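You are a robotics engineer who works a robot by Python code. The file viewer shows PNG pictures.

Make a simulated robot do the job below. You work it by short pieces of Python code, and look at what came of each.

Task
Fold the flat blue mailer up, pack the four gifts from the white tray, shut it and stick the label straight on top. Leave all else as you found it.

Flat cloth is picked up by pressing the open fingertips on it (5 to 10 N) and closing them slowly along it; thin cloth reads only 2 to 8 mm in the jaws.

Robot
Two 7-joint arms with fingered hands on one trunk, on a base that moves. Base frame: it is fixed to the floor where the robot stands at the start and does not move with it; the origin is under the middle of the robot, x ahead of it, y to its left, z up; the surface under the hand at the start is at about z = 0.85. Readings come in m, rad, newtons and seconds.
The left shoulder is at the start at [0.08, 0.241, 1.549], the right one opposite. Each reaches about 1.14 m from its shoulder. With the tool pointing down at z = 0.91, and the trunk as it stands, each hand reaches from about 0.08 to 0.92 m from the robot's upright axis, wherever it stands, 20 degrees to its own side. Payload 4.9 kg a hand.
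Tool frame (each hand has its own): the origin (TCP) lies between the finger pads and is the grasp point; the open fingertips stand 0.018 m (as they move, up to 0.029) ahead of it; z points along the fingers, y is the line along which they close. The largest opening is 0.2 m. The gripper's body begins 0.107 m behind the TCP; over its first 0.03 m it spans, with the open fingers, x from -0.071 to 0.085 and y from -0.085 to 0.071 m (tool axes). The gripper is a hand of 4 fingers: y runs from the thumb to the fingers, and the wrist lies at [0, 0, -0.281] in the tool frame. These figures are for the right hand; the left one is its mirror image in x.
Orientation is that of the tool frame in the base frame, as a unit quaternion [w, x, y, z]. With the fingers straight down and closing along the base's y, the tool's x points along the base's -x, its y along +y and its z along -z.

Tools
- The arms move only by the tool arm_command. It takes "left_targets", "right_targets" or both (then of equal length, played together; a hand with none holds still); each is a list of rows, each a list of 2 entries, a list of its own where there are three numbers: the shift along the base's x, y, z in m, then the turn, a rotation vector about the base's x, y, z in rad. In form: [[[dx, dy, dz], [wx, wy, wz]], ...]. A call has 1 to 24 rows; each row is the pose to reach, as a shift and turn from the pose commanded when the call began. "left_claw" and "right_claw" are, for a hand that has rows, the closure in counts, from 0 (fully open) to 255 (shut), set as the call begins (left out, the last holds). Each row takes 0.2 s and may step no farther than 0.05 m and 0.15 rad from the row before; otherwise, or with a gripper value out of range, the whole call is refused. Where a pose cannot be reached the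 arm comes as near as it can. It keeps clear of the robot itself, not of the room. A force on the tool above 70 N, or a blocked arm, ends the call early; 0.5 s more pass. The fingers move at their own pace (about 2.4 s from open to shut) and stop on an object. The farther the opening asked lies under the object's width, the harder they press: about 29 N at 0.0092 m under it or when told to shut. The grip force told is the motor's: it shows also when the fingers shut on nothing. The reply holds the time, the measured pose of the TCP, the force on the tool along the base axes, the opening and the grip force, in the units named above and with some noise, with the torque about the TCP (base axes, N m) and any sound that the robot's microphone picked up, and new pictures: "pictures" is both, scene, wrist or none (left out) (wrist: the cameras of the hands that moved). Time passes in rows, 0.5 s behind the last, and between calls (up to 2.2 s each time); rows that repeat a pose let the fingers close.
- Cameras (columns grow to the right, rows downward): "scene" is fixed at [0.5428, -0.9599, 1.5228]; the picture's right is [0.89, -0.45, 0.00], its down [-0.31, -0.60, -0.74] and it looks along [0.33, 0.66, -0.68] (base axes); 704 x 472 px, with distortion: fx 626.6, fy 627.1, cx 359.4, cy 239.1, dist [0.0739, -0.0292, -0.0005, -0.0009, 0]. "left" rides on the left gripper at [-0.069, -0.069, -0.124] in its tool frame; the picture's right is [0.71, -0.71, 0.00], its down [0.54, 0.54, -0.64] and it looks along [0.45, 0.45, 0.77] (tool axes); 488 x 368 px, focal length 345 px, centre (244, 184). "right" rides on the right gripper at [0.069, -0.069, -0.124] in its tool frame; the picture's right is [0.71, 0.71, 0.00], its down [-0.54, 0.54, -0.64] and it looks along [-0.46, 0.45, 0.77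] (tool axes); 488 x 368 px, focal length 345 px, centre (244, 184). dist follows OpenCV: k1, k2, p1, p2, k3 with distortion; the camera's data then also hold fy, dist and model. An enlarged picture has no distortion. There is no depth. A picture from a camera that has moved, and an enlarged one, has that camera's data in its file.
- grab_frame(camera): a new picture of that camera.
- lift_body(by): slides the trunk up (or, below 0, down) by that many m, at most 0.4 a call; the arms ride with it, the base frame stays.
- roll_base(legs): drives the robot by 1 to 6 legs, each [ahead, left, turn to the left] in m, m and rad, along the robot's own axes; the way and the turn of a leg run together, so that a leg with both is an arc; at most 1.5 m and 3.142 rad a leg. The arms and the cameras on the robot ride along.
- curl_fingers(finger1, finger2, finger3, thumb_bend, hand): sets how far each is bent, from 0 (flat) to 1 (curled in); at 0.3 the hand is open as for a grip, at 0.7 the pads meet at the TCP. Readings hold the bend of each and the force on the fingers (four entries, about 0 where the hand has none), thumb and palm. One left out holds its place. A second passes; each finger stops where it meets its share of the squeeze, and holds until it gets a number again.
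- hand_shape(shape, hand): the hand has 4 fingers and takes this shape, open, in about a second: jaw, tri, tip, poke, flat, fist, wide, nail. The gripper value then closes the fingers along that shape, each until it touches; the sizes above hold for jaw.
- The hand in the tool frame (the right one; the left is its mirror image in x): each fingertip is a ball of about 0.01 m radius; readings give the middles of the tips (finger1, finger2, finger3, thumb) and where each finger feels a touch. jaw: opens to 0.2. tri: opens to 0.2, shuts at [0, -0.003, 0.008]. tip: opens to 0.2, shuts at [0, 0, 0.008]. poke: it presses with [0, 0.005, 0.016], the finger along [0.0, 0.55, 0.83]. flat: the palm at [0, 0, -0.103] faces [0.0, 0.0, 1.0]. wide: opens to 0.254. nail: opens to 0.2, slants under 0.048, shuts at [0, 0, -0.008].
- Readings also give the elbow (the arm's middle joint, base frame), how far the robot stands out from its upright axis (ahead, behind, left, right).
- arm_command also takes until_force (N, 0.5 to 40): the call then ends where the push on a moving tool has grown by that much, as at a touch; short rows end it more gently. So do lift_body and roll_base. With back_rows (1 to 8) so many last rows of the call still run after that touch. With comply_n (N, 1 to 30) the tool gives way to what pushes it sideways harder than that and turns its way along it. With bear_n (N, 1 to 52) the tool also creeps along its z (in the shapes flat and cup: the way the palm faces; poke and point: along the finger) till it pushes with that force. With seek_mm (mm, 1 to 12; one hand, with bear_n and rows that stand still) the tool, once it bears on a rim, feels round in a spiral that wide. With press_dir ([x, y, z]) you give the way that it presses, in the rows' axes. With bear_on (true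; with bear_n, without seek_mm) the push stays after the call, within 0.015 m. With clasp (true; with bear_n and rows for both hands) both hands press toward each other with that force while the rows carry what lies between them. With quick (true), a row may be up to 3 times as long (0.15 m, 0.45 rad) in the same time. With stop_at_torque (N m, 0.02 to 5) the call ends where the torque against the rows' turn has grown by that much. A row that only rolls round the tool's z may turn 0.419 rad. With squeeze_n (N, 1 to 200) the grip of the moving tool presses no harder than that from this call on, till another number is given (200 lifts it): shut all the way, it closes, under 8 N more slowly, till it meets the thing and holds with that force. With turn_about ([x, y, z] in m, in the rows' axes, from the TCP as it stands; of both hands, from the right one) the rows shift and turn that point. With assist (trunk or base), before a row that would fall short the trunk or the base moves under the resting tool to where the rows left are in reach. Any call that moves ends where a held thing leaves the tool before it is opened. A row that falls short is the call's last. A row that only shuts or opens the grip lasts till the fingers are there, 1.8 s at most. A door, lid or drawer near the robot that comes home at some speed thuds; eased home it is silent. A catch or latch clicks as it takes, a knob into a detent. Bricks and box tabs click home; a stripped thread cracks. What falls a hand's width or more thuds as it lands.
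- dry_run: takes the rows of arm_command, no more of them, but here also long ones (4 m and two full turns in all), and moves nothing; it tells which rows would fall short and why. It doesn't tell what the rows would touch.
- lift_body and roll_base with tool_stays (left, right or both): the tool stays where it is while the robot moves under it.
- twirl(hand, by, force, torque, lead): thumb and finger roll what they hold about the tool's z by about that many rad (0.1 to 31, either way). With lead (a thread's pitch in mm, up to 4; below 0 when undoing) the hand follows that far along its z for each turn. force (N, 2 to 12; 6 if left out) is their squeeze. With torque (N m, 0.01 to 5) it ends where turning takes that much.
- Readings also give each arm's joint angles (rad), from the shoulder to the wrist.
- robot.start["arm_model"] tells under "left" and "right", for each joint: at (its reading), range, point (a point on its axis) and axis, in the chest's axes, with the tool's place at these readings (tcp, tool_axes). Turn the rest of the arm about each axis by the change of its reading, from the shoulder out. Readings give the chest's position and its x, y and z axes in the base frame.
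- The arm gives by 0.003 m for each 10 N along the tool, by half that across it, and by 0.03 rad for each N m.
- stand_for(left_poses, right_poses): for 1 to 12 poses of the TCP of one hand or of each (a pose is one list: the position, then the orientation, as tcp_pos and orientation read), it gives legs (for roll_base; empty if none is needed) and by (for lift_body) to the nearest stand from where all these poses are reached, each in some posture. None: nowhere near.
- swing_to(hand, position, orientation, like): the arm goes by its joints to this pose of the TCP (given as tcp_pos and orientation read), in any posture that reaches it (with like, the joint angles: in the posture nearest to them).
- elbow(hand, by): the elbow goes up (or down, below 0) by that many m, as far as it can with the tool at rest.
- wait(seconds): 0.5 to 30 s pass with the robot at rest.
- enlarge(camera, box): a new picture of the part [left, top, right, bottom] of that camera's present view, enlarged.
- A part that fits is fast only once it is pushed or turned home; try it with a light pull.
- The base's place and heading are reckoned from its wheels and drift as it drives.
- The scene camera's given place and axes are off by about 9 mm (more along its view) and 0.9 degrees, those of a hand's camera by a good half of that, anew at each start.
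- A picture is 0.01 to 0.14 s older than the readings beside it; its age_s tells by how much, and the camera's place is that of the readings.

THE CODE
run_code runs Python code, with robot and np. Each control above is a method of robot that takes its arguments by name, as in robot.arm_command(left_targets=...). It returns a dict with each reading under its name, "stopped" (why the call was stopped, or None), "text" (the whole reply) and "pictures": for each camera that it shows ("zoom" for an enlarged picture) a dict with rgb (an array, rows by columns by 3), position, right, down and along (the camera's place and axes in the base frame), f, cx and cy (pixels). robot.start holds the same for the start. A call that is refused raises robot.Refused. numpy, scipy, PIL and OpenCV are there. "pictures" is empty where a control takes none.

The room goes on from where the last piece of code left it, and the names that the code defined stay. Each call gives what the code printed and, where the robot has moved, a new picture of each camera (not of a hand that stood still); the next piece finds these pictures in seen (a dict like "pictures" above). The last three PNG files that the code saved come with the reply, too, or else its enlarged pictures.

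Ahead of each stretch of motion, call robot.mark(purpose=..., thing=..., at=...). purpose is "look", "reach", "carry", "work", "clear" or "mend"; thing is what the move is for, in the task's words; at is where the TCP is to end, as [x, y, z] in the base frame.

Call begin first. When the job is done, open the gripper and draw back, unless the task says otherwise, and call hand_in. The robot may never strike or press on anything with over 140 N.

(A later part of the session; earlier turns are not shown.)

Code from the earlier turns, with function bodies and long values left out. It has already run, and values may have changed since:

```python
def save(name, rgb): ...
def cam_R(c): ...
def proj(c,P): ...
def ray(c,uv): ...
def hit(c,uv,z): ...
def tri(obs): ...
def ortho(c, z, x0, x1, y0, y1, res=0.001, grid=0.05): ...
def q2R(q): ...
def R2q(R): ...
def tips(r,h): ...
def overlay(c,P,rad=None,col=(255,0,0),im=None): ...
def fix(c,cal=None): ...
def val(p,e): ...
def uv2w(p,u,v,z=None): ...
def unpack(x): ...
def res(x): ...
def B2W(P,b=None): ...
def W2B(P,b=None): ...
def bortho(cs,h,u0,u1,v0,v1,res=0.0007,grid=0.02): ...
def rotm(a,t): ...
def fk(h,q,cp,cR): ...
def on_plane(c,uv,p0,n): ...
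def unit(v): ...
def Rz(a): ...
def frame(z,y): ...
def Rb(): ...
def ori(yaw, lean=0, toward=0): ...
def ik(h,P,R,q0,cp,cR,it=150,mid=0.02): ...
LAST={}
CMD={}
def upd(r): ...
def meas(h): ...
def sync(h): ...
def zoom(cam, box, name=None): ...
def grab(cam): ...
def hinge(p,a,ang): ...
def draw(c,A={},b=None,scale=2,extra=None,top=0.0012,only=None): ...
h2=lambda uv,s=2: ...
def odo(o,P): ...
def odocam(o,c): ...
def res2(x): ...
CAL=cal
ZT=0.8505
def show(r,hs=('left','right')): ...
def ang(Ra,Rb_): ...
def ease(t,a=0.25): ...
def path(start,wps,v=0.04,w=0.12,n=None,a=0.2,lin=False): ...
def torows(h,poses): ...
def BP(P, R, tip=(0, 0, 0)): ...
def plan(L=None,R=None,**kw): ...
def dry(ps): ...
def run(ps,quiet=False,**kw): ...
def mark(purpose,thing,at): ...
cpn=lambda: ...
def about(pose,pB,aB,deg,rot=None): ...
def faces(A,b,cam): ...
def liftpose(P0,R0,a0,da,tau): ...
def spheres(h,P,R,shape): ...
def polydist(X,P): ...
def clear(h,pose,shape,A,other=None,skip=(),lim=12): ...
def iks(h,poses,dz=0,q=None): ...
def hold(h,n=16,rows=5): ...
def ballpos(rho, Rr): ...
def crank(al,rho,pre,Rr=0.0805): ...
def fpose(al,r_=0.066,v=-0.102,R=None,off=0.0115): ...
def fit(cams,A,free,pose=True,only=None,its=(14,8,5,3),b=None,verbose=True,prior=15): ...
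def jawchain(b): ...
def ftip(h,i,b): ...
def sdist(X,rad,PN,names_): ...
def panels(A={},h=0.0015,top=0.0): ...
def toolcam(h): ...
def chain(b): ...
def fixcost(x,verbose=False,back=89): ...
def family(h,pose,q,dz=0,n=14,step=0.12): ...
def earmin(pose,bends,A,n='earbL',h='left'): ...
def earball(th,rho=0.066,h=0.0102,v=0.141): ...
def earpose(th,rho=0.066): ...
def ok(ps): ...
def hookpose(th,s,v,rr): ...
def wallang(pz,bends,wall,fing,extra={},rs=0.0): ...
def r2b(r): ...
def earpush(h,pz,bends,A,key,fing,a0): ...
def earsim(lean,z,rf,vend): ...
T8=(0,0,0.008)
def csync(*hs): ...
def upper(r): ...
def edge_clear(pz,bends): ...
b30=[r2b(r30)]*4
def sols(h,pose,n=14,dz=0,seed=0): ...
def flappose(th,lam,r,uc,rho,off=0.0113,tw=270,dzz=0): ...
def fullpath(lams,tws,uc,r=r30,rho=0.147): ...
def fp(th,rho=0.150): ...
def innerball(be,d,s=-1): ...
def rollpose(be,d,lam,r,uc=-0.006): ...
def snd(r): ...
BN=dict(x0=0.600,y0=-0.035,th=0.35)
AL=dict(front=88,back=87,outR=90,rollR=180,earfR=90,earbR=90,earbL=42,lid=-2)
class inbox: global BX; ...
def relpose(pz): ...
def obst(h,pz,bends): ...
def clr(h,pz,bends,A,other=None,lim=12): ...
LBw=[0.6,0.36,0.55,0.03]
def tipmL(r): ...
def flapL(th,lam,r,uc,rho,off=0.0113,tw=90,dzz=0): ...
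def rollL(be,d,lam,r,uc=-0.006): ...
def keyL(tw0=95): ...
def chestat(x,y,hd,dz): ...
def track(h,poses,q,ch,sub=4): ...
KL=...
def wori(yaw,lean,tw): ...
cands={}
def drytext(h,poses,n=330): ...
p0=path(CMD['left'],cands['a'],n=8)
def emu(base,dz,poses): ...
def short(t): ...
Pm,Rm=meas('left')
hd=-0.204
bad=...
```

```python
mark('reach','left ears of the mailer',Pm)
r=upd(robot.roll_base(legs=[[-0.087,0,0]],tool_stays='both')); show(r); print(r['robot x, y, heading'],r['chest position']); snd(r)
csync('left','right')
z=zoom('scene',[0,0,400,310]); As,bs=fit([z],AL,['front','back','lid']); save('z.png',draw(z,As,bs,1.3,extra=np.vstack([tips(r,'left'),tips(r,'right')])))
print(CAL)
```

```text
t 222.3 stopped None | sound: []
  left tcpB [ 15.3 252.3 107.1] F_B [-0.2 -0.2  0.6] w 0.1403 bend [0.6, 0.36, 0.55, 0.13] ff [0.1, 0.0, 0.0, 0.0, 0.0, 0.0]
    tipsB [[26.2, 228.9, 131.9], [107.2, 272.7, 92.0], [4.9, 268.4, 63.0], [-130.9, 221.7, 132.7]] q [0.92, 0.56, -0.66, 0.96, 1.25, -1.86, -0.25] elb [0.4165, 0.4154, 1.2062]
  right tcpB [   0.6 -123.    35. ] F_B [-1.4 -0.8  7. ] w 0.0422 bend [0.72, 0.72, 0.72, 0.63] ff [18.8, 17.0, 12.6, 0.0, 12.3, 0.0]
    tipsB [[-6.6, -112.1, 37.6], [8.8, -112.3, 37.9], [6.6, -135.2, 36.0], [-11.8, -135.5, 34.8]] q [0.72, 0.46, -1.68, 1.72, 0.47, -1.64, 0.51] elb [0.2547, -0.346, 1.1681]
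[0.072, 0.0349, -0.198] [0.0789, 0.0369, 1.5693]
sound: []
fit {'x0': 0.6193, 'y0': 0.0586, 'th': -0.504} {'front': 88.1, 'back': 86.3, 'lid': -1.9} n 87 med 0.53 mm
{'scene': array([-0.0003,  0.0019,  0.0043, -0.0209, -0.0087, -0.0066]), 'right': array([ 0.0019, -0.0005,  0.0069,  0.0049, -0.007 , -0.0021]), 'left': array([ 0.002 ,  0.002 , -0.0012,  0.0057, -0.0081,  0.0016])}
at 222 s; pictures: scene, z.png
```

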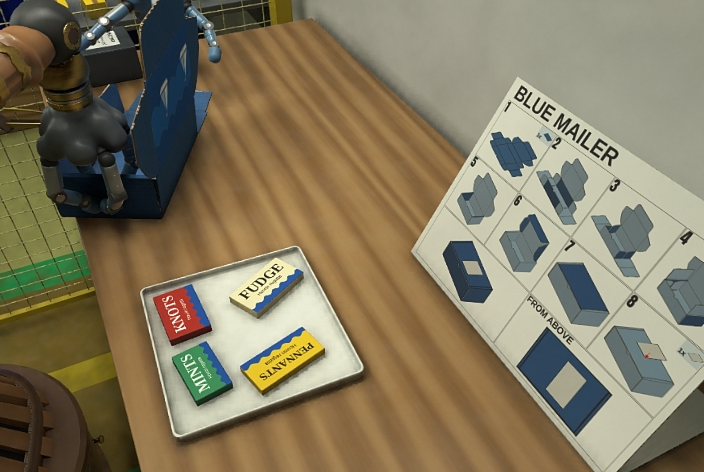

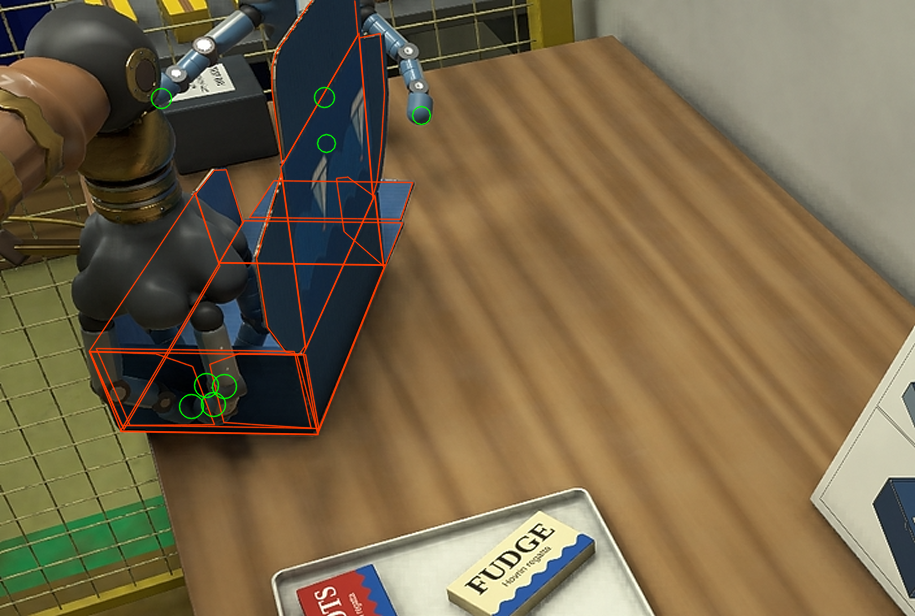

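```python
Rs_=cam_R(z); CAL['scene']=CAL['scene']+np.r_[Rs_@np.array([0.0026,0.0026,0]),0,0,0]
As,bs=fit([z],AL,['front','back','lid']); BX=dict(bs); B0=dict(bs)
print('tips R',W2B(tips(LAST,'right')).mean(0)*1e3)
relR=relpose(CMD['right']); relR=(relR[0]+[0,0,0.0032],relR[1])
with inbox(BN): E1=BP([0,0.243,0.056],ori(-90,16,90),T8); PRE=BP([0,0.285,0.088],ori(-88,20,100),T8)
wl=[(np.array([0.705,0.29,1.0]),wori(-20,45,110)),(np.array([0.59,0.30,1.005]),wori(-50,33,132)),PRE,E1]
N_=23; pl=path(CMD['left'],wl,v=0.03,w=0.12,n=N_); ps={'left':pl,'right':[]}
for i in range(1,N_+1):
    sb=float(ease(np.array([min(1,i/17)]),0.25)[0])
    with inbox({k:B0[k]+(BN[k]-B0[k])*sb for k in B0}):
        pr=BP(*relR); ps['right'].append(pr)
        if i%2==1: print(i,clr('left',pl[i-1],LBw,AL,other=('right',pr,[0.68]*4),lim=25))
for h in ps: print(h,max(np.linalg.norm(a[0]-b_[0]) for a,b_ in zip([CMD[h]]+ps[h],ps[h])),max(ang(a[1],b_[1]) for a,b_ in zip([CMD[h]]+ps[h],ps[h])))
ok(ps); psturn=ps
with inbox(BN):
    K=keyL(97); seq=pl[2::4]+K[1:3]+path(K[2],K[3:9],n=13,a=0)+K[9:]
    print(len(seq),short(drytext('left',seq)))
```

```text
fit {'x0': 0.6219, 'y0': 0.0612, 'th': -0.504} {'front': 88.1, 'back': 86.3, 'lid': -1.9} n 87 med 0.53 mm
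tips R [  -2.3676 -127.9012   36.5669]
1 ['hands f1.2-body 291']
3 ['hands f1.2-body 295']
5 ['hands f1.2-body 303']
7 ['hands f1.1-body 310']
9 ['hands f1.1-body 317']
11 ['hands f1.1-body 330']
13 ['hands f2.2-body 322', 'f4.2-disp 27']
15 ['hands f2.2-body 313']
17 ['hands f2.2-body 288']
19 ['hands f2.2-body 263']
21 ['hands f2.2-f2.0 235']
23 ['hands f2.2-f2.0 223']
left 0.0342983108831576 0.1126849116381784
right 0.01232449694912857 0.06698026519326655
23 rows: ok
23 ok
at 222 s; pictures: scene
```

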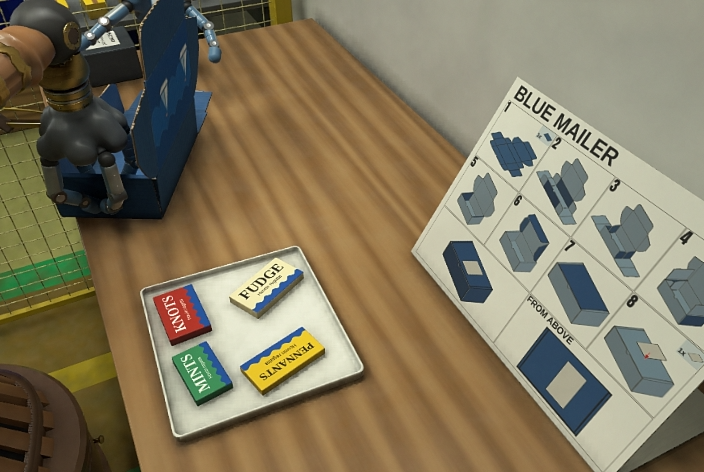

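```python
N_=20; pl=path(CMD['left'],wl[:3],v=0.03,w=0.12,n=N_); pr=[]
for i in range(1,N_+1):
    sb=float(ease(np.array([min(1,i/18)]),0.25)[0])
    with inbox({k:B0[k]+(BN[k]-B0[k])*sb for k in B0}):
        pr.append(BP(*relR)); x=clr('left',pl[i-1],LBw,AL,lim=25)
        if x: print(i,x)
q=np.array(LAST['left_joint angles']); ch=cpn()
for i,pz in enumerate(pl):
    q,e,m,pts=ik('left',*pz,q,*ch,it=45,mid=0.004)
    if i%4==3: print('     ',q.round(2),pts[3].round(2))
if ok({'left':pl,'right':pr}):
    mark('carry','mailer',pr[-1][0])
    r=run({'left':pl[:12],'right':pr[:12]}); snd(r)
    if r['left_elbow'][1]<0.47 and not r['stopped']:
        r=run({'left':pl[12:],'right':pr[12:]}); snd(r); BX=dict(BN)
        z=zoom('scene',[0,0,400,310]); cl=grab('left'); As,bs=fit([z],AL,['front','back','lid']); save('z.png',draw(z,As,bs,1.3)); save('l.png',draw(cl,As,bs,1.5))
```

```text
12 ['f4.2-disp 28']
13 ['f4.2-disp 27']
      [ 1.16  0.48 -0.88  1.28  1.23 -1.77 -0.24] [0.35 0.43 1.18]
      [ 1.47  0.13 -0.89  1.76  0.9  -1.77 -0.53] [0.25 0.33 1.13]
      [ 1.29 -0.15 -0.55  2.08  0.56 -1.87 -1.08] [0.2  0.22 1.12]
      [ 0.99 -0.35 -0.29  2.25  0.37 -1.85 -1.45] [0.13 0.17 1.14]
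      [ 0.78 -0.45 -0.23  2.26  0.25 -1.76 -1.5 ] [0.07 0.16 1.15]
20 rows: ok
t 226.0 stopped None | sound: []
  left tcpB [-110.8  208.8  153.6] F_B [-0.3 -1.4 -0.5] w 0.1403 bend [0.6, 0.36, 0.55, 0.13] ff [0.0, 0.0, 0.0, 0.0, 0.1, 0.0]
    tipsB [[-115.5, 173.3, 152.7], [-28.6, 192.6, 199.1], [-94.1, 251.6, 139.4], [-242.6, 234.9, 83.5]] q [1.32, -0.16, -0.56, 2.08, 0.56, -1.89, -1.1] elb [0.2038, 0.2135, 1.1251]
  right tcpB [  94.9 -176.8   37.3] F_B [0. 0. 0.] w 0.0412 bend [0.72, 0.72, 0.72, 0.63] ff [19.9, 15.6, 14.0, 0.0, 10.3, 0.1]
    tipsB [[82.7, -172.2, 39.9], [95.2, -163.3, 40.2], [107.2, -183.2, 37.7], [92.2, -194.2, 37.1]] q [0.72, 0.71, -1.71, 1.62, 0.72, -1.5, -0.14] elb [0.3118, -0.4194, 1.2275]
    left off by [-0.4 -1.6 -0.4] mm 0.006 rad
    right off by [ 1.4 -1.  -1.3] mm 0.007 rad
sound: []
t 228.6 stopped None | sound: []
  left tcpB [-190.6   94.    95.9] F_B [0.1 1.  0.3] w 0.1403 bend [0.6, 0.36, 0.55, 0.13] ff [0.1, 0.1, 0.1, 0.0, 0.0, 0.1]
    tipsB [[-209.8, 65.2, 87.0], [-119.9, 34.5, 119.4], [-158.4, 129.3, 90.1], [-303.6, 188.6, 60.9]] q [1.2, -0.52, -0.48, 2.26, 0.12, -1.81, -1.74] elb [0.1153, 0.0846, 1.1664]
  right tcpB [ 125.  -181.1   38.9] F_B [0.6 0.1 1. ] w 0.0411 bend [0.72, 0.72, 0.72, 0.63] ff [20.7, 14.9, 14.4, 0.1, 10.3, 0.0]
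    tipsB [[112.1, -179.3, 39.5], [120.7, -168.7, 40.8], [138.4, -184.6, 39.3], [126.4, -198.6, 38.7]] q [0.67, 0.78, -1.71, 1.55, 0.79, -1.46, -0.38] elb [0.3342, -0.4266, 1.2466]
    left off by [-0.6  0.1  0.4] mm 0.01 rad
    right off by [0.8 0.7 0.3] mm 0.006 rad
sound: []
fit {'x0': 0.6052, 'y0': -0.0269, 'th': 0.3263} {'front': 77.8, 'back': 90.1, 'lid': -7.3} n 114 med 0.87 mm
at 229 s; pictures: scene, right, left, z.png, l.png
```

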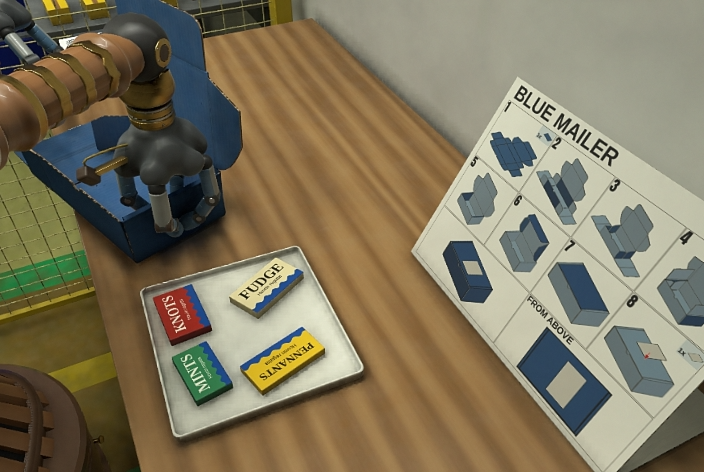

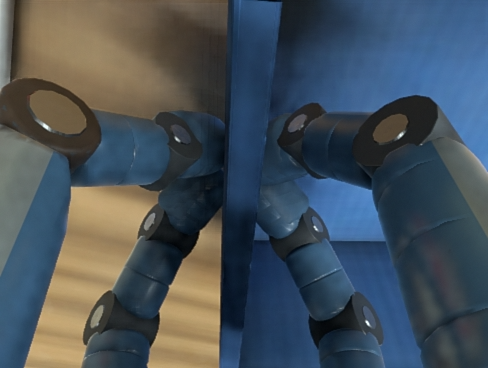

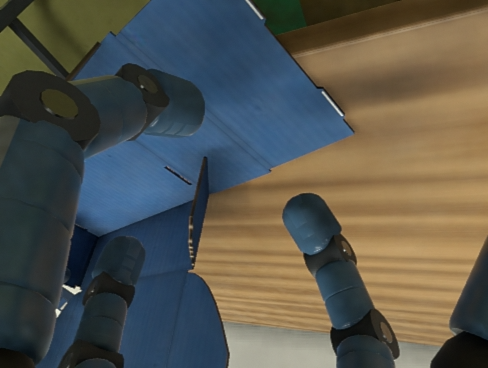

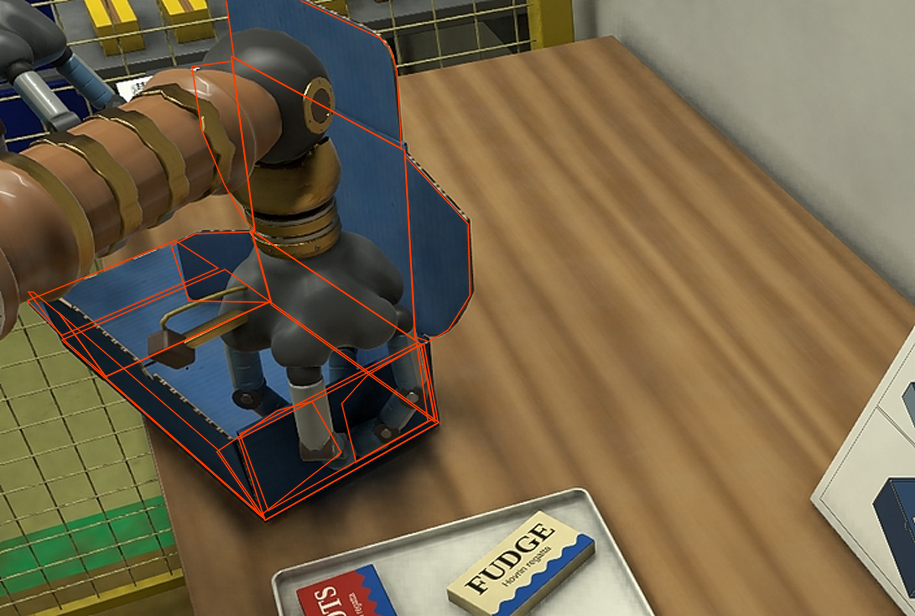

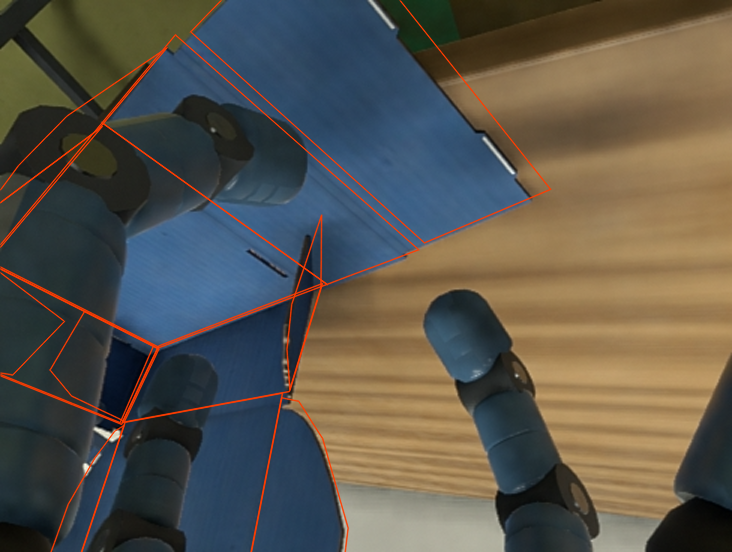

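```python
AL=dict(front=88,back=86.5,outR=90,rollR=180,earfR=90,earbR=90,earbL=42,lid=-2)
As,bs=fit([z],AL,['back','lid'],b=BN); print('R tips',W2B(tips(LAST,'right'),bs).mean(0)*1e3)
Al,bl=fit([cl],AL,['earbL','lid'],b=BN); print('R tips',W2B(tips(LAST,'right'),bl).mean(0)*1e3)
Aj,bj=fit([z,cl],AL,['back','earbL','lid'],b=BN); print('R tips',W2B(tips(LAST,'right'),bj).mean(0)*1e3)
BX=dict(bl); print(clr('left',meas('left'),[0.03]*4,AL,lim=25))
save('z.png',draw(z,As,bs,1.3)); save('l.png',draw(cl,Al,bl,1.5))
```

```text
fit {'x0': 0.6051, 'y0': -0.027, 'th': 0.3266} {'back': 90.0, 'lid': -7.2} n 111 med 0.85 mm
R tips [  -6.8915 -137.0141   39.5727]
fit {'x0': 0.6101, 'y0': -0.0366, 'th': 0.3256} {'earbL': 59.8, 'lid': -3.8} n 86 med 0.56 mm
R tips [  -8.4313 -126.3063   39.5727]
fit {'x0': 0.6056, 'y0': -0.0302, 'th': 0.3163} {'back': 93.4, 'earbL': 32.4, 'lid': -13.0} n 175 med 0.88 mm
R tips [  -4.9934 -133.8447   39.5727]
[]
at 229 s; pictures: z.png, l.png
```

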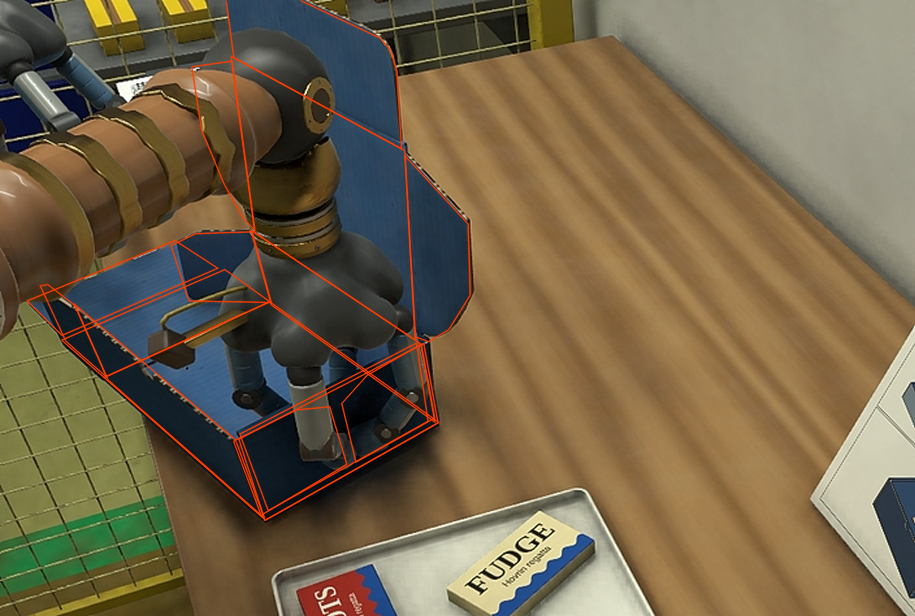

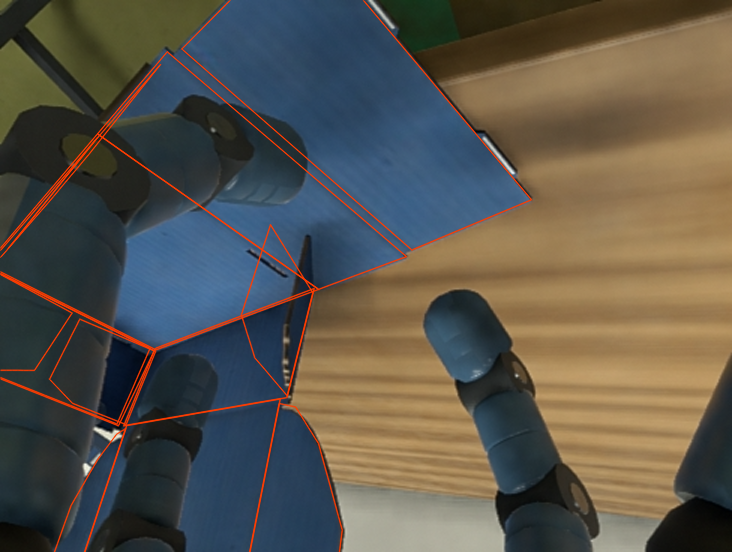

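```python
def earsimL(lean,z,rf,v0,v1,vend):
    ef=0; eb=42
    seq=[(0.137,v) for v in(240,210,v0)]+[(r,v) for r,v in zip(np.linspace(0.137,rf,30),np.linspace(v0,v1,30))]+[(rf,v) for v in np.linspace(v1,vend,30)]
    for i,(r,v) in enumerate(seq):
        pz=BP([0.0005,v/1e3,z],ori(-90,lean,90),(0,0,0.008)); bn=[r2b(r)]*4
        ef,i1=earpush('left',pz,bn,AL,'earfL','f1',ef); eb,i2=earpush('left',pz,bn,AL,'earbL','f3',eb)
        if i<3 or i%6==2 or i==len(seq)-1: print('  r %.0f v %.0f'%(r*1e3,v),ef,eb,i1,[x for x in clr('left',pz,bn,{**AL,'earfL':ef,'earbL':eb},other=('right',meas('right'),[0.68]*4),lim=14) if not(x.startswith('f1.2-earf') or x.startswith('f3.2-earb'))])
earsimL(18,0.050,0.034,188,170,100)
```

```text
r 137 v 240 0.0 42.0 7 ['hands f2.2-f2.0 180', 'f4.2-table 14']
  r 137 v 210 0.0 42.0 7 ['hands f2.2-f2.0 150', 'f4.2-table 11']
  r 137 v 188 0.0 42.0 6 ['hands f2.2-f2.0 128', 'f4.2-table 10']
  r 119 v 185 0.0 42.0 7 ['f1.1-earfL 14', 'f4.2-inL 4', 'hands f2.2-f2.0 139', 'f4.2-table 7']
  r 98 v 181 0.0 42.0 7 ['f1.1-earfL 0', 'f3.0-dustL 13', 'f4.2-inL 7', 'hands f2.2-f2.0 154', 'f4.2-table 10']
  r 77 v 177 22.0 42.0 11 ['f3.0-dustL 11', 'f4.2-inL 13', 'hands f2.0-body 170', 'f4.2-table 16']
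  r 55 v 174 44.0 45.0 11 ['f3.0-dustL 11', 'hands f2.0-body 173', 'f4.2-table 23']
  r 34 v 170 60.0 60.0 11 ['hands f2.0-body 181', 'f4.2-table 29']
  r 34 v 158 70.0 70.0 11 ['f3.0-dustL 7', 'hands f2.0-body 169', 'f4.2-table 29']
  r 34 v 143 85.0 85.0 11 ['f3.0-dustL 3', 'hands f2.0-body 155', 'f4.2-table 29']
  r 34 v 129 101.0 101.0 11 ['f3.0-dustL 2', 'hands f2.0-body 141', 'f4.2-table 29']
  r 34 v 114 124.0 123.0 6 ['f1.1-front 10', 'f3.1-back 11', 'f3.0-lid 7', 'f1.1-earfL 0', 'f3.1-earbL 0', 'f3.0-dustL 2', 'hands f2.0-body 127', 'f4.2-table 29']
  r 34 v 100 146.0 144.0 6 ['f1.1-front 10', 'f3.1-back 11', 'f3.0-lid 2', 'f1.1-earfL 0', 'f3.1-earbL -0', 'f3.0-dustL 2', 'hands f2.0-body 113', 'f4.2-table 29']
at 229 s; pictures: none, as the robot has not moved
```

```python
for v in (110,106,102):
    pz=BP([0.0,v/1e3,0.052],ori(-90,25,90),T8); bn=[r2b(0.034)]*4
    print(v,earpush('left',pz,bn,AL,'earfL','f1',100),earpush('left',pz,bn,AL,'earbL','f3',100),[x for x in clr('left',pz,bn,{**AL,'earfL':131,'earbL':131},lim=10) if 'ear' not in x])
EL=ori(-90,17,90)
e1=BP([0.0,0.189,0.053],EL,T8); e2=BP([-0.001,0.170,0.052],ori(-90,20,90),T8)
ps=plan(L=[BP([0,0.245,0.060],EL,T8),e1],v=0.022)
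if ok(ps):
    mark('reach','left ears of the mailer',e1[0])
    P0,R0=CMD['right']
    r=upd(robot.arm_command(right_targets=torows('right',[(P0+[0,0,-0.005],R0)]*5),bear_n=22,bear_on=True,press_dir=[0,0,-1])); show(r,('right',))
    r=upd(robot.hand_shape(shape='wide',hand='left'))
    r=run(ps,left_claw=25,pictures='wrist'); cl=r['pictures']['left']
    Al,bl=fit([cl],AL,['lid']); save('l.png',draw(cl,Al,bl,1.5,extra=tips(r,'left')))
    print('tips',W2B(tips(r,'left'),bl)*1e3)
```

```text
110 (np.float64(127.0), np.int64(7)) (np.float64(125.0), np.int64(7)) ['f1.1-front 10', 'f3.0-lid 9', 'f3.0-dustL 3', 'f4.2-table 28']
106 (np.float64(133.0), np.int64(6)) (np.float64(130.0), np.int64(6)) ['f1.1-front 10', 'f3.0-lid 6', 'f3.0-dustL 3', 'f4.2-table 28']
102 (np.float64(139.0), np.int64(6)) (np.float64(136.0), np.int64(6)) ['f1.1-front 10', 'f3.0-lid 4', 'f3.0-dustL 3', 'f4.2-table 28']
7 rows: ok
t 230.0 stopped None | sound: []
  right tcpB [  -8.2 -126.    33.5] F_B [-2.3 -2.3 22.6] w 0.0424 bend [0.72, 0.72, 0.72, 0.63] ff [22.0, 0.0, 15.3, 0.1, 15.1, 0.1]
    tipsB [[-15.5, -114.5, 36.2], [-2.1, -114.3, 35.4], [-2.7, -139.2, 35.3], [-19.1, -138.3, 34.3]] q [0.67, 0.77, -1.7, 1.53, 0.79, -1.44, -0.39] elb [0.3329, -0.4265, 1.2471]
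t 232.9 stopped None | sound: []
  left tcpB [ -0.6 189.9  57.6] F_B [0.2 0.3 0.5] w 0.2294 bend [0.21, 0.21, 0.21, 0.18] ff [0.1, 0.1, 0.0, 0.0, 0.1, 0.0]
    tipsB [[-124.5, 190.6, 57.8], [-0.7, 71.3, 94.5], [123.6, 189.6, 58.8], [0.2, 310.5, 23.3]] q [1.15, -0.45, -0.73, 2.08, 0.0, -1.72, -1.52] elb [0.1258, 0.1046, 1.1561]
    left off by [-0.6 -1.5 -3.1] mm 0.008 rad
fit {'x0': 0.6149, 'y0': -0.0372, 'th': 0.34} {'lid': -0.6} n 54 med 0.29 mm
tips [[-126.0649  194.5295   57.7874]
 [  -4.0088   73.4591   94.481 ]
 [ 121.9945  189.968    58.753 ]
 [   0.3736  312.6689   23.3408]]
at 233 s; pictures: scene, right, left, l.png
```

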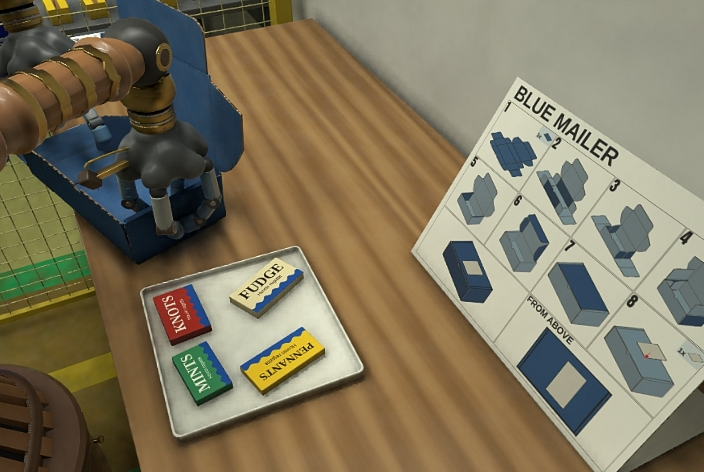

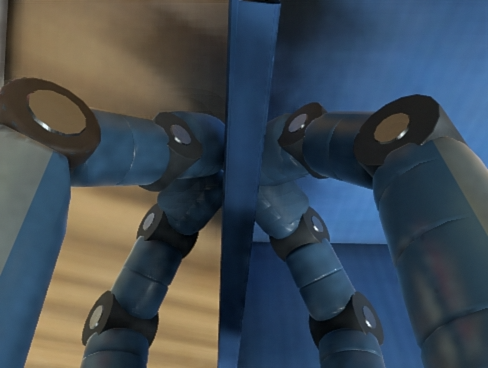

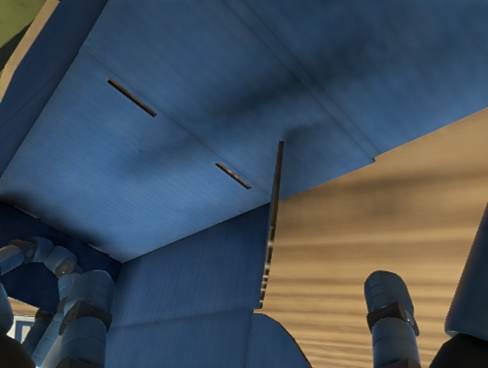

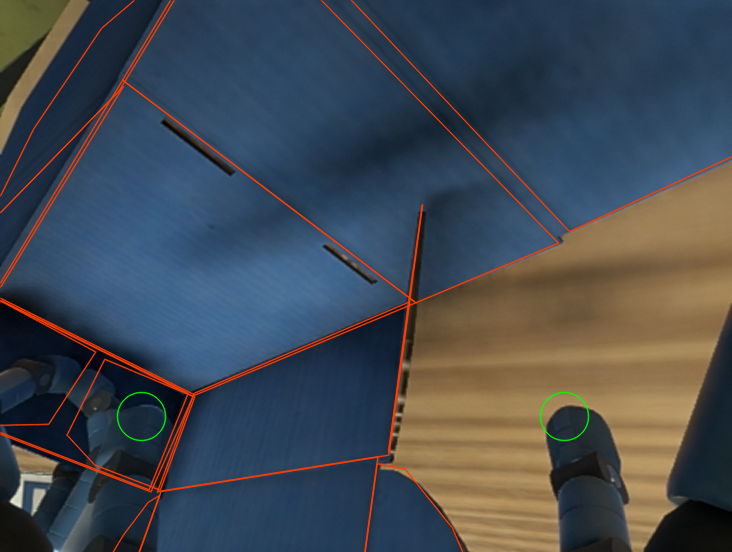

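```python
BX=dict(x0=0.6125,y0=-0.0368,th=0.333)
e1=BP([0.0,0.189,0.054],EL,T8); e2=BP([0.0,0.170,0.053],ori(-90,20,90),T8); e3=BP([0.001,0.1065,0.053],ori(-90,25,90),T8)
p=[e1]*5+path(e1,[e2],n=7); p3=path(e2,[e3],v=0.012)
if ok({'left':p+p3}):
    mark('work','left ears of the mailer',e3[0])
    r=run({'left':p},left_claw=207,pictures='wrist'); show(r,('right',)); save('l0.png',r['pictures']['left']['rgb'])
    if r['left_grip_width']<0.056:
        r=run({'left':p3},until_force=7); print(r.get('left_touch'))
        cl=grab('left'); save('l.png',draw(cl,dict(AL,earfL=131,earbL=130),BX,1.5,extra=tips(r,'left')))
```

```text
19 rows: ok
t 235.8 stopped None | sound: []
  left tcpB [ -2.4 173.4  60.5] F_B [-0.6  0.8  0.3] w 0.0796 bend [0.35, 0.6, 0.6, 0.56] ff [0.3, 0.0, 0.4, 0.0, 0.0, 0.0]
    tipsB [[-98.1, 172.7, 52.4], [-1.9, 137.9, 64.7], [32.3, 170.1, 53.2], [-2.1, 209.8, 38.0]] q [1.16, -0.45, -0.74, 2.07, 0.05, -1.71, -1.51] elb [0.1254, 0.1038, 1.1534]
    left off by [-2.4  0.7 -0. ] mm 0.009 rad
t 235.8 stopped None | sound: []
  right tcpB [ -11.4 -124.9   33.5] F_B [-1.7 -1.  22.1] w 0.0424 bend [0.72, 0.72, 0.72, 0.63] ff [21.9, 0.0, 15.2, 0.1, 14.9, 0.0]
    tipsB [[-18.5, -113.4, 36.2], [-5.1, -113.4, 35.4], [-5.9, -138.2, 35.3], [-22.3, -137.2, 34.3]] q [0.67, 0.77, -1.71, 1.53, 0.79, -1.44, -0.39] elb [0.3329, -0.4265, 1.2471]
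at 236 s; pictures: scene, left, l0.png
```

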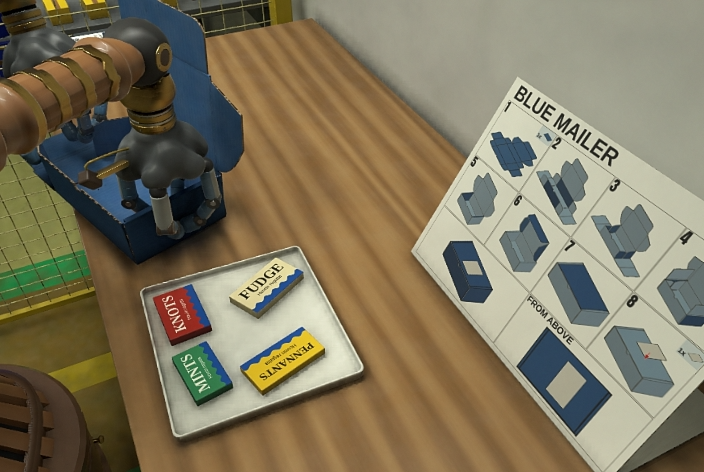

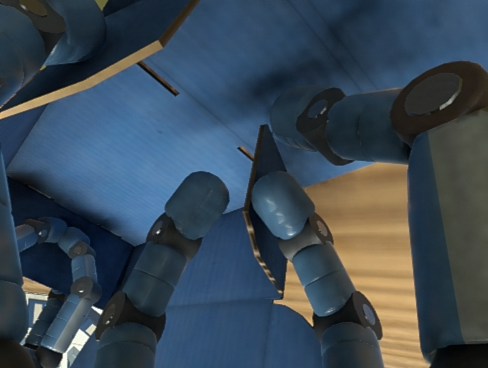

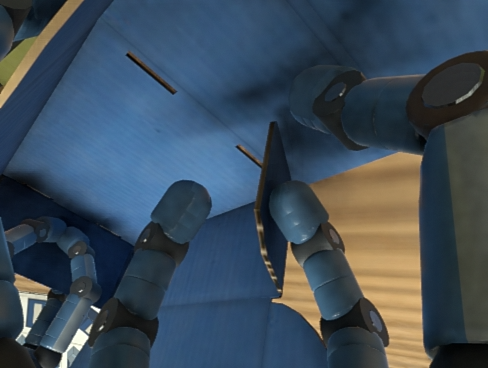

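```python
r=run({'left':[e2]*2},left_claw=207); show(r,('right',)); print(r.get('left_touch'),r['left_gripper_force'])
```

```text
t 237.5 stopped None | sound: []
  left tcpB [ -0.2 174.4  61.2] F_B [-2.6  3.4  0.4] w 0.0462 bend [0.59, 0.61, 0.61, 0.6] ff [7.1, 0.0, 0.0, 0.0, 4.0, 0.0]
    tipsB [[-34.0, 171.7, 50.7], [-1.0, 140.4, 64.3], [32.9, 171.3, 53.3], [0.3, 205.3, 41.5]] q [1.16, -0.45, -0.74, 2.07, 0.05, -1.71, -1.52] elb [0.1265, 0.1013, 1.1569]
    left off by [-0.2  1.7  0.7] mm 0.016 rad
t 237.5 stopped None | sound: []
  right tcpB [  -9.2 -125.7   32.6] F_B [ 0.6 -0.5 21.4] w 0.0422 bend [0.72, 0.72, 0.72, 0.63] ff [20.7, 0.0, 21.8, 0.0, 10.5, 0.0]
    tipsB [[-14.7, -114.2, 35.8], [-0.4, -116.2, 35.9], [-4.3, -139.6, 34.1], [-20.2, -137.9, 33.4]] q [0.67, 0.77, -1.7, 1.53, 0.78, -1.44, -0.39] elb [0.3311, -0.4262, 1.2453]
[[-0.0273, 0.0025, 0.0125], None, None, [-0.008, -0.038, 0.0018]] 0.0
at 237 s; pictures: scene, left
```

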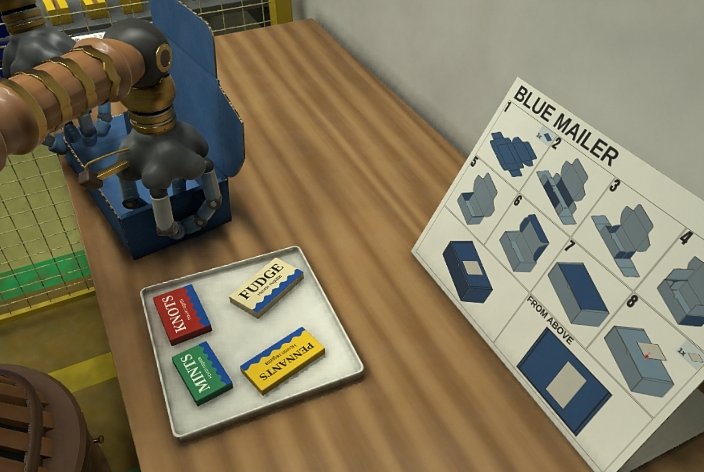

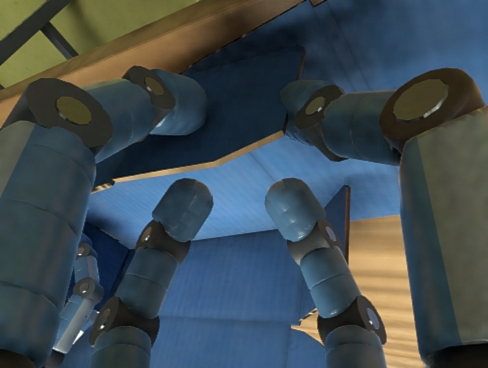

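```python
cl=grab('left'); z=zoom('scene',[0,0,400,310]); cr=grab('right')
def pivot(b,dth,pB=(-0.009,-0.127,0)):
    c=B2W(np.array(pB),b); v=np.array([b['x0'],b['y0'],ZT])-c; n=c+Rz(dth)@v; return dict(x0=n[0],y0=n[1],th=b['th']+dth)
bg=pivot(BX,-0.17)
As,bs=fit([z],dict(AL,earfL=20),['earfL','earbL'],b=bg)
Al,bl=fit([cl],dict(AL,earfL=20),['earfL'],b=bg)
save('z.png',draw(z,As,bs,1.3)); save('l.png',draw(cl,Al,bl,2,extra=tips(r,'left'))); save('r.png',cr['rgb'])
print(W2B(tips(LAST,'left'),bl)*1e3,W2B(tips(LAST,'right'),bl)*1e3)
```

```text
fit {'x0': 0.6332, 'y0': -0.0262, 'th': 0.1022} {'earfL': 20.0, 'earbL': 42.0} n 72 med 0.81 mm
fit {'x0': 0.6346, 'y0': -0.0335, 'th': 0.1516} {'earfL': 20.0} n 15 med 0.57 mm
[[-86.8056 162.8283  50.6944]
 [-48.7643 137.9672  64.3369]
 [-20.9155 174.4895  53.2982]
 [-59.1962 202.0122  41.4637]] [[ -16.2585 -114.9097   35.8202]
 [  -1.8187 -114.3201   35.8765]
 [  -1.4388 -138.0588   34.136 ]
 [ -17.3359 -139.2553   33.3738]]
at 237 s; pictures: z.png, l.png, r.png
```

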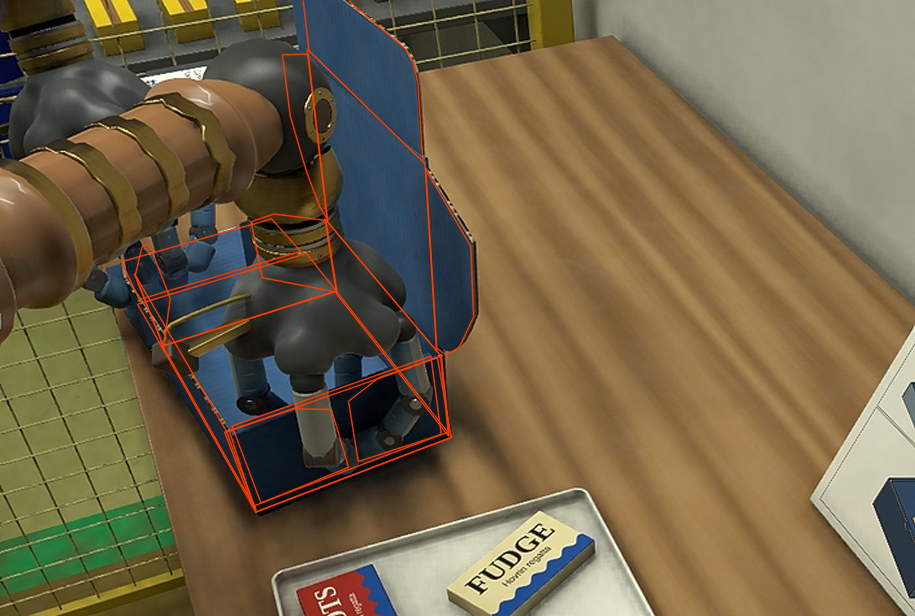

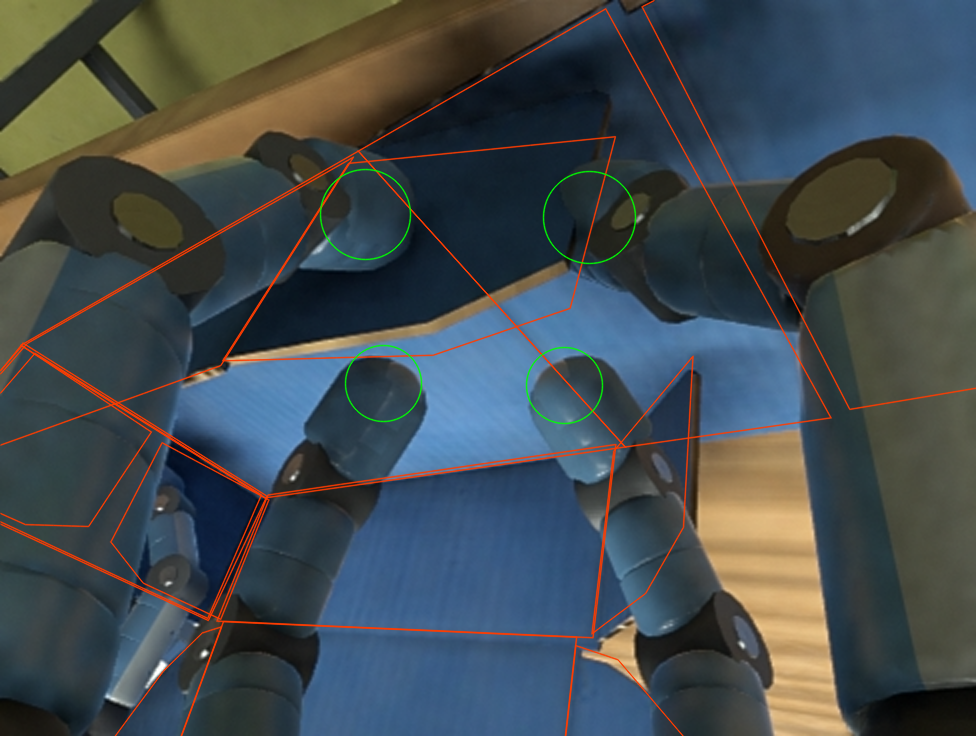

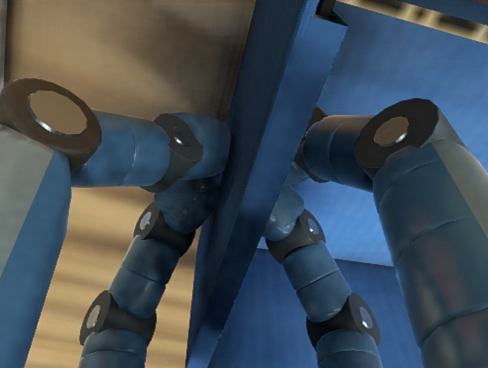

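```python
BT=dict(BX); BC=pivot(BX,-0.19); print(BC)
with inbox(BC):
    Pm,Rm=CMD['left']; w1=(Pm+Rb()@np.array([-0.003,0.03,0.002]),Rm)
w2=BP([0.0,0.255,0.058],EL,T8)
pl=path(CMD['left'],[w1,w2],v=0.018)
with inbox(BC):
    for pz in pl: print(clr('left',pz,[0.6]*4,dict(AL,earfL=8),lim=8))
csync('right'); P0,R0=CMD['right']; print(W2B(P0)*1e3)
if ok({'left':pl}):
    mark('mend','left ears of the mailer',w2[0])
    r=run({'left':pl})
    tr=(P0+[0,0,0.0075],Rz(0.06)@R0)
    r=run({'right':path(CMD['right'],[tr],n=4),'left':[w2]*4},left_claw=25,pictures='wrist'); 
    cl=grab('left'); z=zoom('scene',[0,0,400,310])
    for g in (0,-0.08,-0.16):
        Al,bl=fit([cl],AL,['lid'],b=pivot(BT,g))
    save('l.png',cl['rgb'])
```

```text
{'x0': np.float64(0.6363170960436069), 'y0': np.float64(-0.032778976057307785), 'th': 0.14300000000000002}
['f4.2-earfL -1']
['f1.2-earfL 5']
[]
['f2.2-earfL 5']
['f2.2-earfL 0']
['f2.2-earfL 3']
[ -10.848  -124.5752   23.2918]
6 rows: ok
t 239.2 stopped None | sound: []
  left tcpB [ -1.9 258.   66.1] F_B [-0.1 -0.1  0.2] w 0.048 bend [0.61, 0.61, 0.61, 0.6] ff [0.1, 0.0, 0.0, 0.1, 0.1, 0.0]
    tipsB [[-34.6, 256.4, 58.2], [-2.5, 223.8, 67.6], [31.3, 255.5, 58.2], [-2.3, 288.5, 48.4]] q [1.16, -0.45, -0.59, 2.13, 0.05, -1.78, -1.65] elb [0.1249, 0.1118, 1.1545]
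    left off by [-1.9  0.6  0.4] mm 0.007 rad
t 240.5 stopped None | sound: []
  right tcpB [ -10.  -124.6   34.7] F_B [1.4 0.6 8.7] w 0.035 bend [0.72, 0.72, 0.72, 0.65] ff [23.7, 21.3, 27.2, 0.1, 0.0, 0.0]
    tipsB [[-16.0, -112.4, 36.3], [-1.4, -115.2, 35.8], [-5.4, -139.5, 34.6], [-19.7, -136.8, 33.9]] q [0.67, 0.78, -1.72, 1.54, 0.79, -1.44, -0.44] elb [0.3351, -0.4283, 1.247]
  left tcpB [ -1.6 257.9  66.3] F_B [ 0.5 -0.1  0.2] w 0.1567 bend [0.38, 0.29, 0.38, 0.39] ff [0.0, 0.0, 0.1, 0.0, 0.1, 0.1]
    tipsB [[-91.6, 255.6, 57.4], [-2.9, 150.7, 98.0], [88.1, 254.2, 56.9], [-1.6, 340.8, 30.5]] q [1.16, -0.45, -0.59, 2.14, 0.05, -1.78, -1.66] elb [0.1249, 0.1118, 1.1545]
    right off by [ 0.9 -0.   3.9] mm 0.012 rad
    left off by [-1.6  0.5  0.6] mm 0.008 rad
fit {'x0': 0.6034, 'y0': -0.0344, 'th': 0.2374} {'lid': -24.9} n 13 med 1.17 mm
fit {'x0': 0.6214, 'y0': -0.0335, 'th': 0.1546} {'lid': -20.7} n 20 med 0.94 mm
fit {'x0': 0.6381, 'y0': -0.0305, 'th': 0.1147} {'lid': -2.3} n 84 med 0.48 mm
at 241 s; pictures: scene, right, left, l.png
```

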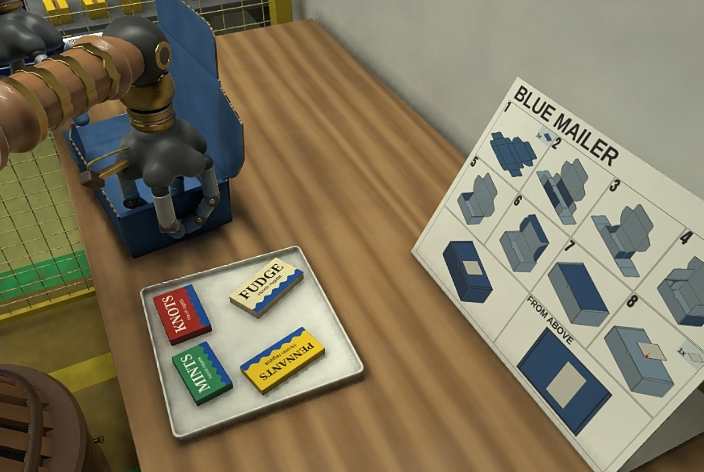

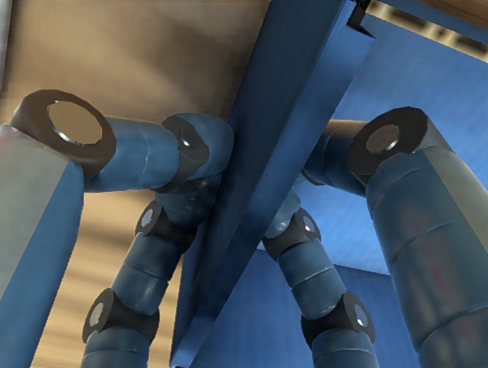

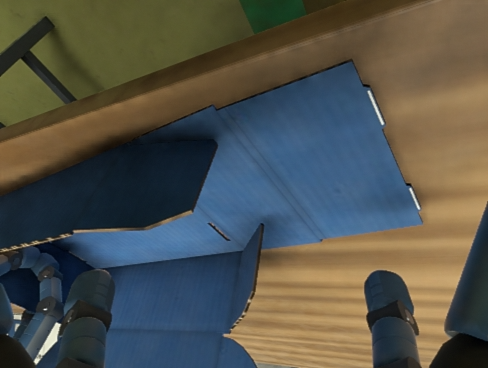

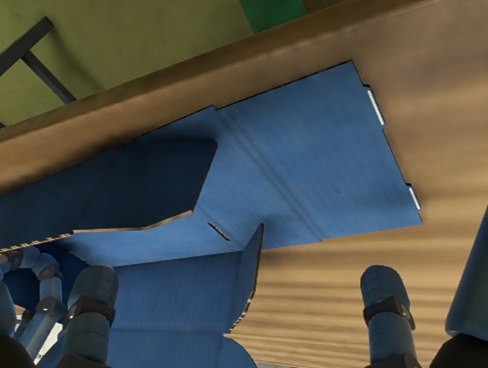

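```python
P0,R0=CMD['right']
up_=(P0+[0,0,0.005],R0); tr=(P0+[0,0,0.005],Rz(0.245)@R0)
ps={'right':path(CMD['right'],[up_,tr],v=0.004,w=0.05)}
if ok(ps):
    mark('mend','mailer',tr[0])
    r=run(ps); show(r,('left',))
    cl=grab('left'); z=zoom('scene',[0,0,400,310])
    for g in (0,-0.08):
        Al,bl=fit([cl],AL,['lid'],b=pivot(BT,g))
    save('l.png',draw(cl,Al,bl,1.5))
```

```text
8 rows: ok
t 243.1 stopped None | sound: []
  right tcpB [ -11.7 -124.5   38. ] F_B [0.6 0.4 0.2] w 0.0281 bend [0.72, 0.72, 0.71, 0.65] ff [25.6, 24.6, 28.0, 0.0, 19.4, 0.0]
    tipsB [[-20.5, -114.9, 36.9], [-6.0, -114.5, 37.9], [-4.4, -137.3, 37.0], [-17.3, -137.7, 34.8]] q [0.66, 0.83, -1.75, 1.55, 0.84, -1.42, -0.65] elb [0.347, -0.435, 1.263]
    right off by [-0.9  0.1  2.2] mm 0.008 rad
t 243.1 stopped None | sound: []
  left tcpB [ -1.6 257.8  66.1] F_B [ 0.9 -0.   0.5] w 0.2282 bend [0.21, 0.21, 0.21, 0.0] ff [0.1, 0.0, 0.0, 0.0, 0.0, 0.1]
    tipsB [[-124.8, 258.6, 67.6], [-2.5, 139.4, 102.4], [124.1, 257.0, 66.4], [-1.4, 377.3, 30.5]] q [1.16, -0.45, -0.59, 2.14, 0.05, -1.78, -1.66] elb [0.1231, 0.1065, 1.1526]
fit {'x0': 0.598, 'y0': -0.0474, 'th': 0.2304} {'lid': -7.4} n 80 med 0.92 mm
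fit {'x0': 0.6208, 'y0': -0.0296, 'th': 0.3432} {'lid': -2.0} n 8 med 0.36 mm
at 243 s; pictures: scene, right, left, l.png
```

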